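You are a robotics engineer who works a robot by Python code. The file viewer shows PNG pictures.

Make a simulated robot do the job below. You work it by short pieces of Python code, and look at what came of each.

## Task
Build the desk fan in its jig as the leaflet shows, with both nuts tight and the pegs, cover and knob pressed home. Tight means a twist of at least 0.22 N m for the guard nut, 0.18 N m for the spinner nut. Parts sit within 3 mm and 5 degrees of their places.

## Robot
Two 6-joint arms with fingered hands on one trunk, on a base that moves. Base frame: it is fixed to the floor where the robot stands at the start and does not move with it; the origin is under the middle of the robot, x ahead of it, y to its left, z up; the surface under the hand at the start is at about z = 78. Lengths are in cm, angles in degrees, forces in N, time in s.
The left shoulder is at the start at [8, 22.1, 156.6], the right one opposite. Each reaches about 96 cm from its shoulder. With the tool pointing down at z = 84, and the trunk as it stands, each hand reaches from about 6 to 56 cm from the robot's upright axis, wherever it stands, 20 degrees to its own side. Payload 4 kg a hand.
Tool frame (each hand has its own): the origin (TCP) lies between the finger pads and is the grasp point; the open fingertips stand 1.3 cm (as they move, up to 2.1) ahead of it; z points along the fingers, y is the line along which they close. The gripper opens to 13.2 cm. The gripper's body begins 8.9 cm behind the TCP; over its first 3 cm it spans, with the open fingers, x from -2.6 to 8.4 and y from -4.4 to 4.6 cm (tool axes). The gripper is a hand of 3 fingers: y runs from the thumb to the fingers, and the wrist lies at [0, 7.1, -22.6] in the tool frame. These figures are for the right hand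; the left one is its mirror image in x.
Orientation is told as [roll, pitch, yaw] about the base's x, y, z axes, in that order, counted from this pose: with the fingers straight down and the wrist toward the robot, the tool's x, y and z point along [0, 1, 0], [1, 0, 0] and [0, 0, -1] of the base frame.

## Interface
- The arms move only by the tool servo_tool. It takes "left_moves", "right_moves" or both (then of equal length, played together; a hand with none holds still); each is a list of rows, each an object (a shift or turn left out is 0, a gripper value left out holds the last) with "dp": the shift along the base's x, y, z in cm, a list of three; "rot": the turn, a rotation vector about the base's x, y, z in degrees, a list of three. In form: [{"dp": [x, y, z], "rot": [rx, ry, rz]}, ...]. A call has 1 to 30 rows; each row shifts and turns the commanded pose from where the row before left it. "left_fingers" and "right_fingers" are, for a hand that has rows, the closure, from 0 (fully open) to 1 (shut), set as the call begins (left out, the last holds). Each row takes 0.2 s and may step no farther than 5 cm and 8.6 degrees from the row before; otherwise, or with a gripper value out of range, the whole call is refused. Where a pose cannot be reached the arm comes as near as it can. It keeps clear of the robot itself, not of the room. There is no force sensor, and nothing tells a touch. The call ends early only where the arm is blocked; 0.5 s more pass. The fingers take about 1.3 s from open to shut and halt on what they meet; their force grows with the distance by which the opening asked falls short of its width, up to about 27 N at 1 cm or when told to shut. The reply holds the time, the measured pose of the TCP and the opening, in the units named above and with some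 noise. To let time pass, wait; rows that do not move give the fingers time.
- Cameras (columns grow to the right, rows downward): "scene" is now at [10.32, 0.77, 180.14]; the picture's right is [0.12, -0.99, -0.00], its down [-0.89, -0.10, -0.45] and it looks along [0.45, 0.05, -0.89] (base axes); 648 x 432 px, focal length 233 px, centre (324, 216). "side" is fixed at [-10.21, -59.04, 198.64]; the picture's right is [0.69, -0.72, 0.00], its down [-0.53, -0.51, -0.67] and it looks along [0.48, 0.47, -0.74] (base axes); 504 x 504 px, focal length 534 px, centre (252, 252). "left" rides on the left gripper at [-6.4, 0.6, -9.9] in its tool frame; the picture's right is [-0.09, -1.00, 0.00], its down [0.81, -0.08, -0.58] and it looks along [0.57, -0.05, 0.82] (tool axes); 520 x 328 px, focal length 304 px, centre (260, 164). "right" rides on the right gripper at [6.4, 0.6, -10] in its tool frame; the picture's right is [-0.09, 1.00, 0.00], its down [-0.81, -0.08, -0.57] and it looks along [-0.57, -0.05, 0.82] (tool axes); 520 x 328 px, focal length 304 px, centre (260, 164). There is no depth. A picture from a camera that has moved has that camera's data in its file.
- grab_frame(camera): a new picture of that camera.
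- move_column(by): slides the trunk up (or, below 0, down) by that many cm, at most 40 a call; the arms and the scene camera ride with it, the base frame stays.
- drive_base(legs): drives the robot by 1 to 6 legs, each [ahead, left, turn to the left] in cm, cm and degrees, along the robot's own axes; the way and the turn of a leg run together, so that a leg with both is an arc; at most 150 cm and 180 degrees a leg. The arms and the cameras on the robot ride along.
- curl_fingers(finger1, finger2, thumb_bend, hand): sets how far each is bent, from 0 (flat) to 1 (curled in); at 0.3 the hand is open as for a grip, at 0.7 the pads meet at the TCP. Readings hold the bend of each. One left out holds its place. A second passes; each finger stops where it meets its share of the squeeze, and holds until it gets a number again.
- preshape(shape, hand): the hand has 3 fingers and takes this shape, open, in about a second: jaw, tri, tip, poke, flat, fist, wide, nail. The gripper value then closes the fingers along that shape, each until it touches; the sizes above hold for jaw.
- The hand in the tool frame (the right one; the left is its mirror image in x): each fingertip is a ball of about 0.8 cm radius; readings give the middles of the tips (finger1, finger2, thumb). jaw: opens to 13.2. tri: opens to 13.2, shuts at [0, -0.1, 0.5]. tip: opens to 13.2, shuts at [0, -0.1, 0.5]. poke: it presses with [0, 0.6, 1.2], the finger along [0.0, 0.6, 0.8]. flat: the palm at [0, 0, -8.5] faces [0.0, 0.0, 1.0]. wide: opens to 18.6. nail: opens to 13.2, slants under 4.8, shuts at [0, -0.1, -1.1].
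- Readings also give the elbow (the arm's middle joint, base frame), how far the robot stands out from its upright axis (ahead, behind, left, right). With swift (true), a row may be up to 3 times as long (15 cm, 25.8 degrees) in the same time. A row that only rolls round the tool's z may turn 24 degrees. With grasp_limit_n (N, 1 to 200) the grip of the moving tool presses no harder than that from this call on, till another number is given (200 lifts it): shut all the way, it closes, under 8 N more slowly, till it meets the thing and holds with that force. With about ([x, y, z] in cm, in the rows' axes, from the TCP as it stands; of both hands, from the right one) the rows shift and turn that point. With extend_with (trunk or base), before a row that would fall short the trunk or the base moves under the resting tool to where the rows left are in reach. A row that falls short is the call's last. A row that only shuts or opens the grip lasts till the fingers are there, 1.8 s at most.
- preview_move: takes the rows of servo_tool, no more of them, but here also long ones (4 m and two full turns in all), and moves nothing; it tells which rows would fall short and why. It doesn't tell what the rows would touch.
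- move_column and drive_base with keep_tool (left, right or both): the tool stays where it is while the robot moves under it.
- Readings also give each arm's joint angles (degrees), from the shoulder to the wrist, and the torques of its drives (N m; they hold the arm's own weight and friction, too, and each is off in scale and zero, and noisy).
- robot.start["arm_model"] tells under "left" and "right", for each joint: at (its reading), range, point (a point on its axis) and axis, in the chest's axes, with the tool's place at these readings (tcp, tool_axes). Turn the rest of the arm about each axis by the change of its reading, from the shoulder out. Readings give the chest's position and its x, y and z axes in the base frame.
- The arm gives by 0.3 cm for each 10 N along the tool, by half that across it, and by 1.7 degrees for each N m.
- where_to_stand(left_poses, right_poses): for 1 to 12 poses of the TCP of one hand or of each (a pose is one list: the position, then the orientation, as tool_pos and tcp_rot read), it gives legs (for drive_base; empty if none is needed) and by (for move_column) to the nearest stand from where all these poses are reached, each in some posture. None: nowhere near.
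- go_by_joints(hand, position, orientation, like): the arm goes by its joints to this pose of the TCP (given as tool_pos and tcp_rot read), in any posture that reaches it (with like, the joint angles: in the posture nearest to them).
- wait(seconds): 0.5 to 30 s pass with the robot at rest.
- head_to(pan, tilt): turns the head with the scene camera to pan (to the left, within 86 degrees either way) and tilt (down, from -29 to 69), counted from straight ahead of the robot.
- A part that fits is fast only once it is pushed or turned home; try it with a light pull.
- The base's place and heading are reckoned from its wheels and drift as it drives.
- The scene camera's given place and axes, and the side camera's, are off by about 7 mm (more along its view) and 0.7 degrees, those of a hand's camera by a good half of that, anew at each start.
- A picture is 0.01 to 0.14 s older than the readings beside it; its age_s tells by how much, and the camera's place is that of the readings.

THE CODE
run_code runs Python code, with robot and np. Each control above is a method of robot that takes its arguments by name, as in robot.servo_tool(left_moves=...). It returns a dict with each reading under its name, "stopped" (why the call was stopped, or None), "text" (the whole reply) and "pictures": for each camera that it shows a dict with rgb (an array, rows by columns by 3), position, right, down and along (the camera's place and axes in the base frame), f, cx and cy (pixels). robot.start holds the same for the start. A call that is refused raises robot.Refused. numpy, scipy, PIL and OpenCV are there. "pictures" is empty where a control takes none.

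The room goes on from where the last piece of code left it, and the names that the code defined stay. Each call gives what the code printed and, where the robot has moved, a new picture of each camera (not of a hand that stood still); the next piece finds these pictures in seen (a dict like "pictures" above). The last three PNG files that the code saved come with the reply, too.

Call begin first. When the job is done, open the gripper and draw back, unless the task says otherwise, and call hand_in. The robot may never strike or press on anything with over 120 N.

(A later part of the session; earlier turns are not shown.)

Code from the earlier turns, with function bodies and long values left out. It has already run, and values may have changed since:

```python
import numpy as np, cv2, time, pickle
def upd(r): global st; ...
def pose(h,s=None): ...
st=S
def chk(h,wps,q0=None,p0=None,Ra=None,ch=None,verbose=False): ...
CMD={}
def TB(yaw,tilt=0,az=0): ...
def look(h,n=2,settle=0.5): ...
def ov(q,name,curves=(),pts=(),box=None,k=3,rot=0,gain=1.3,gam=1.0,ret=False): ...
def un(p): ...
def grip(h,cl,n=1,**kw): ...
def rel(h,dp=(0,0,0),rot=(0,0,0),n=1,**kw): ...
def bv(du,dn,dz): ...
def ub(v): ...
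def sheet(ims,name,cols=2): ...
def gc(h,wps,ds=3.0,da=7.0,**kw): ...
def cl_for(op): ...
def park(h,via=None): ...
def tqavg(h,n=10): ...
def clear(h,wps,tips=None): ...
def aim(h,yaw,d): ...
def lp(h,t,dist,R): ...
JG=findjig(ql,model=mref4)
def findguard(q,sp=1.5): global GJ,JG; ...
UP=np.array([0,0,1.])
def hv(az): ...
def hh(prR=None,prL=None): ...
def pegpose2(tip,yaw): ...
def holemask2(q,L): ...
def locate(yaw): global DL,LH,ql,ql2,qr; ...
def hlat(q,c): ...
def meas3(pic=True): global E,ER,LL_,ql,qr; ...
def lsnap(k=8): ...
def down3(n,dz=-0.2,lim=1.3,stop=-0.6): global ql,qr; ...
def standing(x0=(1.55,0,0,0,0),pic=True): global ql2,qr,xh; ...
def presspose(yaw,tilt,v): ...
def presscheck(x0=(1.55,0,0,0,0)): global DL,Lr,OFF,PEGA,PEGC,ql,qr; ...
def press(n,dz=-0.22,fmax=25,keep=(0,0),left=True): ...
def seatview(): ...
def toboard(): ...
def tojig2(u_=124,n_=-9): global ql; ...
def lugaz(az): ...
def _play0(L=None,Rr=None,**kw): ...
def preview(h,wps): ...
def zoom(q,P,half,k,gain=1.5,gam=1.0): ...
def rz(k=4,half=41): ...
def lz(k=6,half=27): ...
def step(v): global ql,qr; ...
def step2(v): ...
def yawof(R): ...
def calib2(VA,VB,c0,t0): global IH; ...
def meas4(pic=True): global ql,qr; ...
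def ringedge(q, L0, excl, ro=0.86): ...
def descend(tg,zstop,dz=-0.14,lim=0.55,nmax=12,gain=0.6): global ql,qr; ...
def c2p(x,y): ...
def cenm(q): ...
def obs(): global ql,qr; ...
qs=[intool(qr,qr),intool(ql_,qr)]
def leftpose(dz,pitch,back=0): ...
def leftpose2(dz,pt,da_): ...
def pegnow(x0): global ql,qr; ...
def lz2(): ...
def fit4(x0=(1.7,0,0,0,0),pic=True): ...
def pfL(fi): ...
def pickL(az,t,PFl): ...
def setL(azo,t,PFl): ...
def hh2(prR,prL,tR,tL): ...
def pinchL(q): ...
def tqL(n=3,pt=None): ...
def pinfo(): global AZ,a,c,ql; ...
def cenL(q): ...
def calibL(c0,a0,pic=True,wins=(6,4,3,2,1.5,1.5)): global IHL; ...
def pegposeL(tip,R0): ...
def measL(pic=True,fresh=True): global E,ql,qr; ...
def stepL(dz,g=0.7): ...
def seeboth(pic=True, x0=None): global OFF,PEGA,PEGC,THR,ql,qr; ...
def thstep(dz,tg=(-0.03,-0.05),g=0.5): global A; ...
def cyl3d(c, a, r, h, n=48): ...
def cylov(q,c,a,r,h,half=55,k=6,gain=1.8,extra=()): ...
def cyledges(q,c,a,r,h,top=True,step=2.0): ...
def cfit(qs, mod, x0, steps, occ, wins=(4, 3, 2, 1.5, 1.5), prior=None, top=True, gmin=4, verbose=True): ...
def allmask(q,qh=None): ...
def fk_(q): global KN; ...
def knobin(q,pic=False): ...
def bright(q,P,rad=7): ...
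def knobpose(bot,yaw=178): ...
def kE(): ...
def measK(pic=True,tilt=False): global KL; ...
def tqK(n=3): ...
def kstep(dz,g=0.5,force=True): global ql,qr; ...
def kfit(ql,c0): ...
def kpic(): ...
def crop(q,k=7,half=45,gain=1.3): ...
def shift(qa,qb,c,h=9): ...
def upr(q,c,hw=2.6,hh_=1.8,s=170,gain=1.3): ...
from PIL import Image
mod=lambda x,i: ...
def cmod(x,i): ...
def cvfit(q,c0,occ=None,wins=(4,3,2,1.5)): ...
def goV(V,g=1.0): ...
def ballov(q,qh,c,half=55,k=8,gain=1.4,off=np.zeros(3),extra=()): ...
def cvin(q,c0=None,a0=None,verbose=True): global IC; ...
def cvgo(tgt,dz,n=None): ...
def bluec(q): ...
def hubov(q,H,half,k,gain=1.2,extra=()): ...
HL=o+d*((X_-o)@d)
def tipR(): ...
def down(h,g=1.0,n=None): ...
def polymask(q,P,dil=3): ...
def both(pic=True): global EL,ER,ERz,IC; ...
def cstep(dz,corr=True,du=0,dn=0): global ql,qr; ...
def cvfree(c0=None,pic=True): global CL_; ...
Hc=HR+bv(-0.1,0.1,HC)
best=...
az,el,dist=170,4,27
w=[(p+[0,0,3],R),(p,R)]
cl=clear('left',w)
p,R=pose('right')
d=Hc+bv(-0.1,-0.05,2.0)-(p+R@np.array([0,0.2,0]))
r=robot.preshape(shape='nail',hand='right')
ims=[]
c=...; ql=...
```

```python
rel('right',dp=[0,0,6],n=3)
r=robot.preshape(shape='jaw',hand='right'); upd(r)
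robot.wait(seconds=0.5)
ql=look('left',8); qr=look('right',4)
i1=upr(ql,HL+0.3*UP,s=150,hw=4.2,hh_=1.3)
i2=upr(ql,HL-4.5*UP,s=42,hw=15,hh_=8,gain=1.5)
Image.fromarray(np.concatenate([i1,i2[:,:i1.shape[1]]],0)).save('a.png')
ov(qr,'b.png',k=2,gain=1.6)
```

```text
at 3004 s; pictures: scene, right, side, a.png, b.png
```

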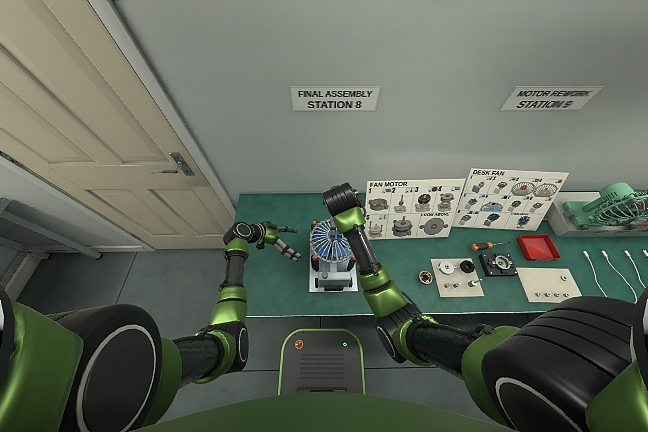

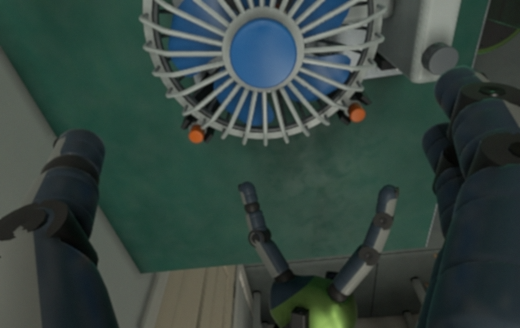

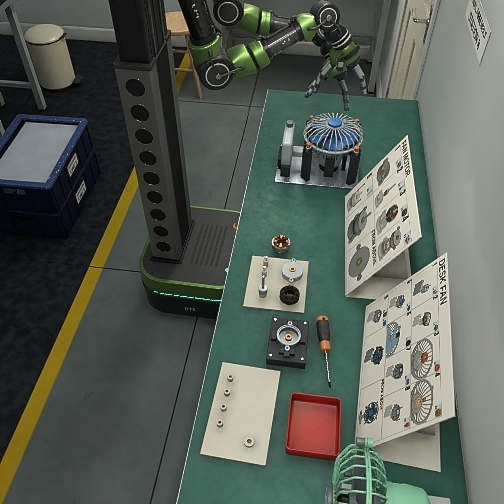

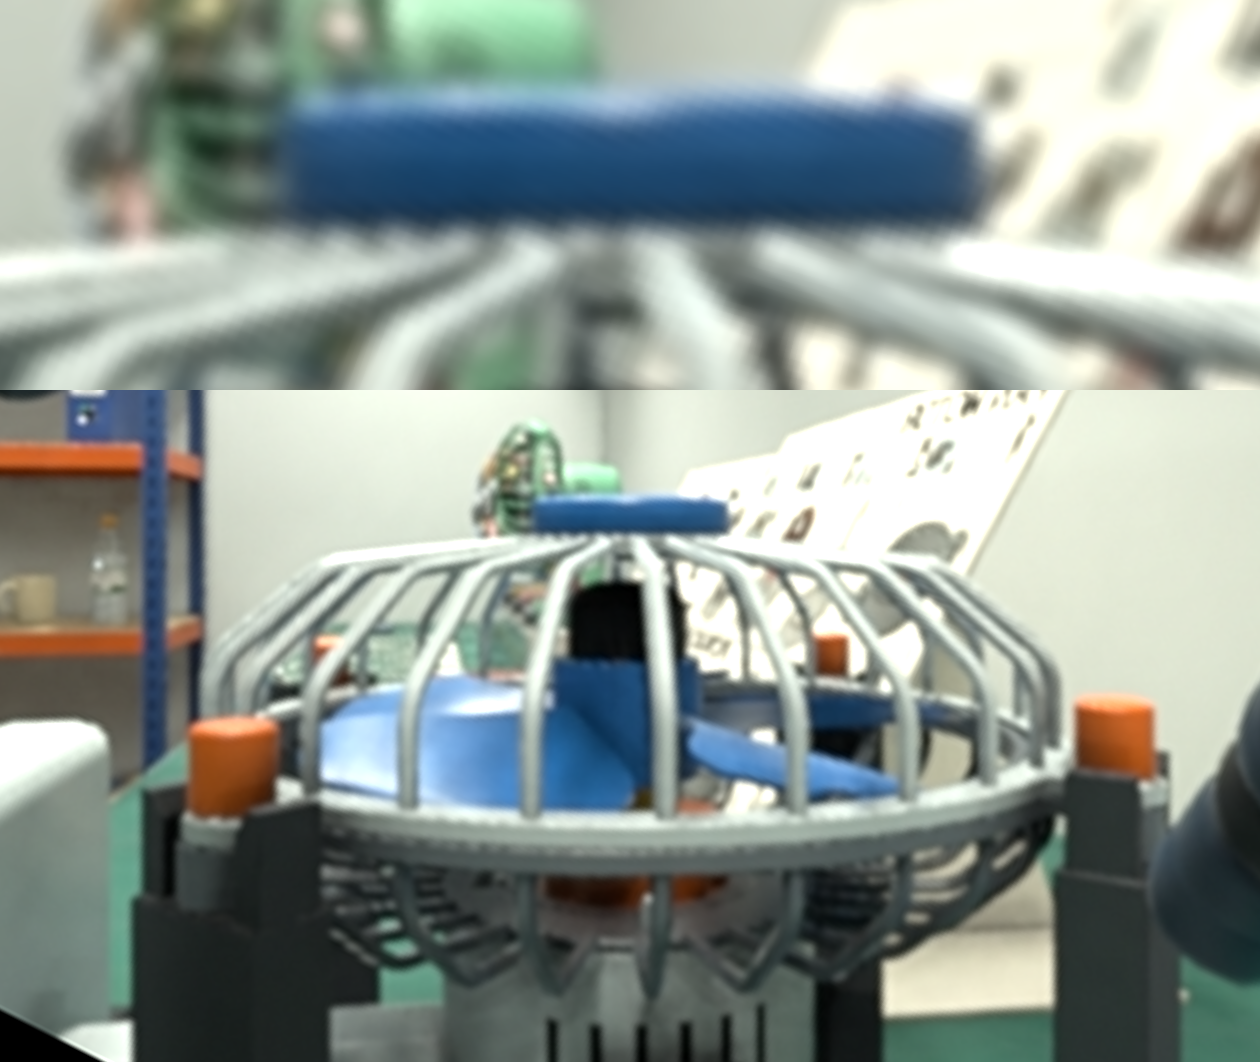

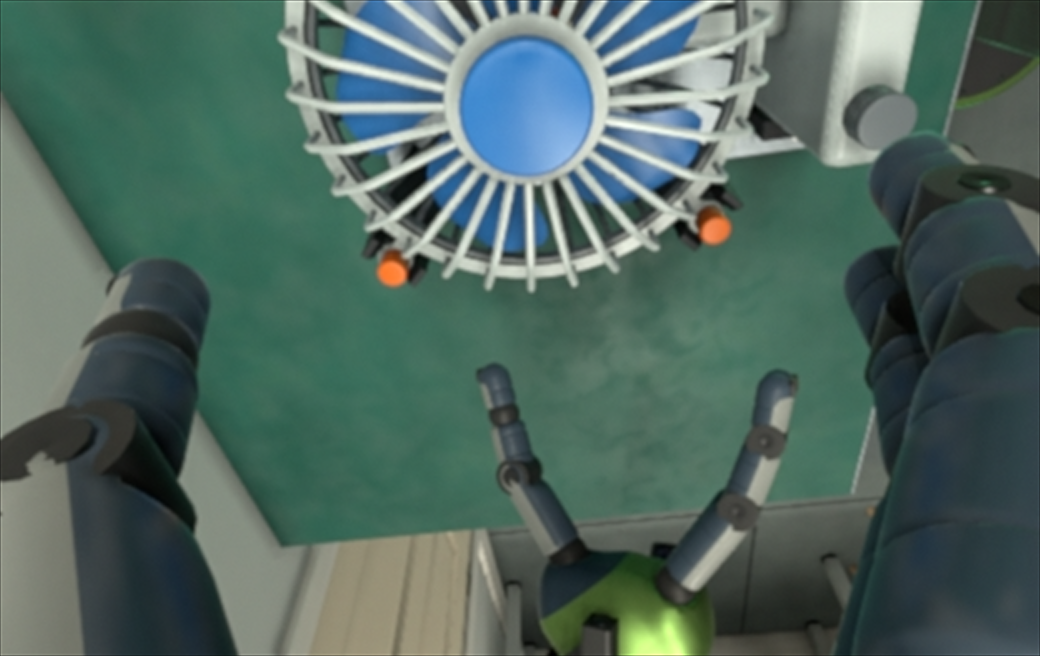

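```python
p,R=CMD['right']
park('right',[(p+bv(-4,-3,4),TB(165))])
p,R=CMD['left']
via=[(p+bv(3,-1,6),R),(p+bv(6,-2,14),R)]
print(chk('left',via),clear('left',via))
gc('left',via)
R=aim('left',-140,bv(-0.9,0.55,-1.05)); w=[(lp('left',np.r_[JG[:2],92]+bv(0,-3,0),38,R),R)]
print(chk('left',w),clear('left',w),hh(None,w[0]))
gc('left',w); robot.wait(seconds=1)
ql=look('left',5); findguard(ql)
Image.fromarray(np.asarray(ov(ql,'',k=3,gain=1.2,box=(110,0,430,260),ret=True))[::-1,::-1].copy()).save('a.png')
park('left')
robot.wait(seconds=2)
qs=look('side',3)
ov(qs,'b.png',k=3,gain=1.2,box=(180,80,470,500))
print(un(pose('left')[0]),un(pose('right')[0]),st['left_opening'],st['right_opening'])
```

```text
(np.float64(0.0), np.float64(4.3), array([  19.,   -2.,    0.,  105.,   42.,  -82., -159.])) 3.6
(np.float64(0.0), np.float64(16.2), array([ -21.,  -14.,    0.,  131.,  -22.,  -89., -125.])) 14.3 18.8
n [713] mad 0.27 guard [109.69  43.1   92.18] -8.202741507320498
Traceback (most recent call last):
  File "code478", line 14, in <module>
    qs=look('side',3)
KeyError: 'side_tool_pos'
at 3016 s; pictures: scene, right, left, side, a.png
```

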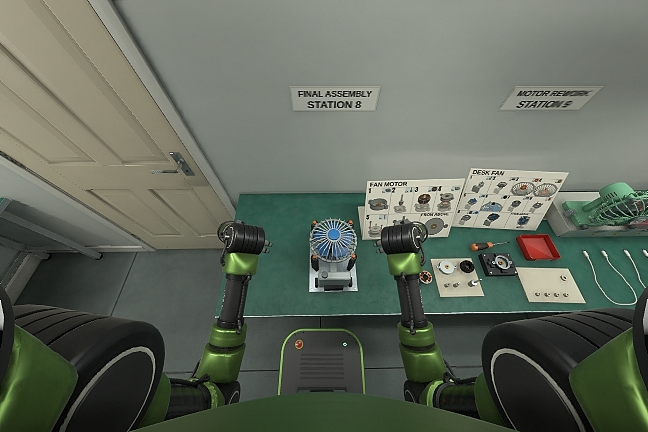

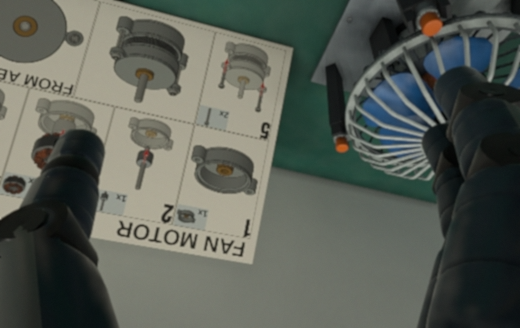

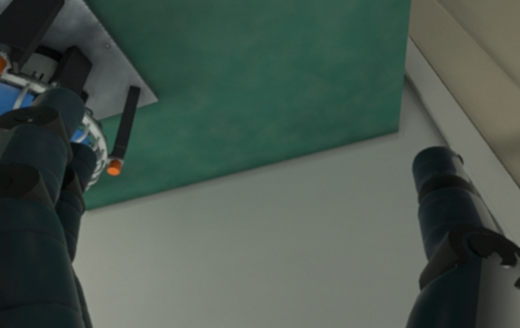

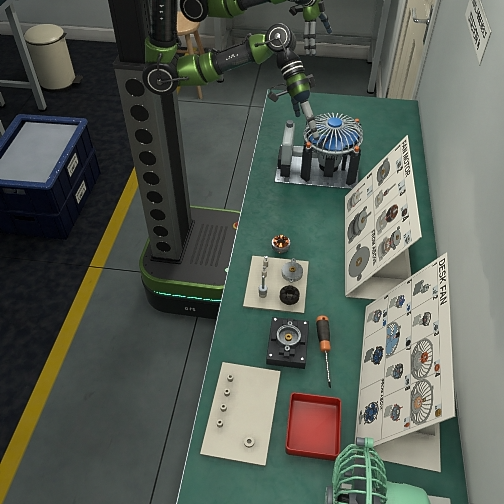

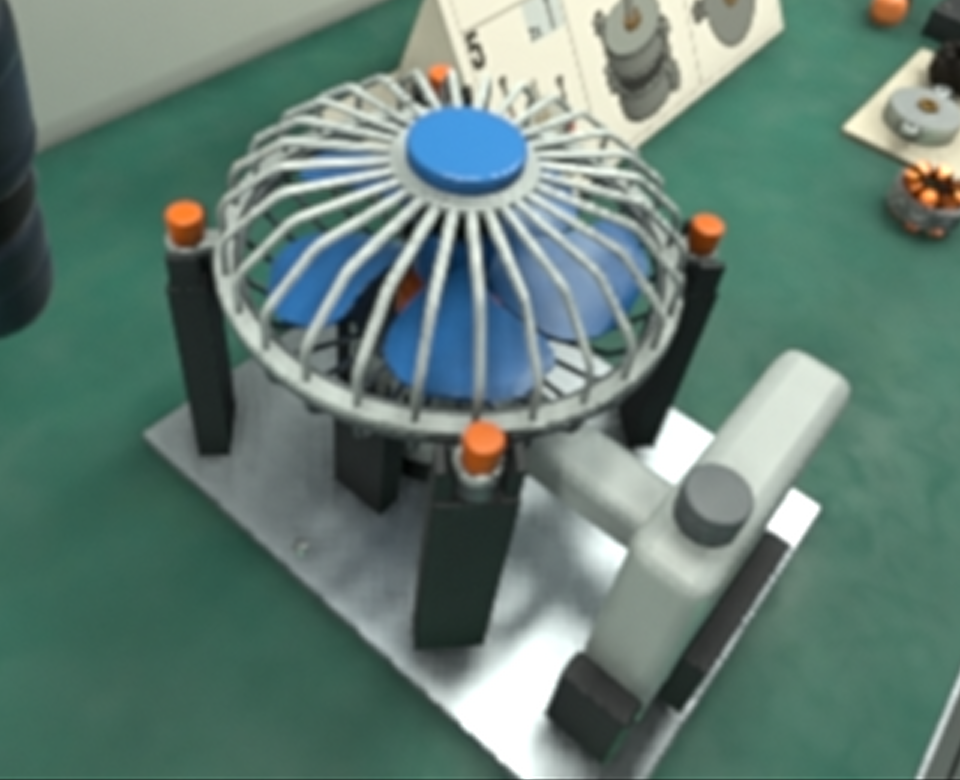

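Request:
hand_in()

```text
Handed in.
```

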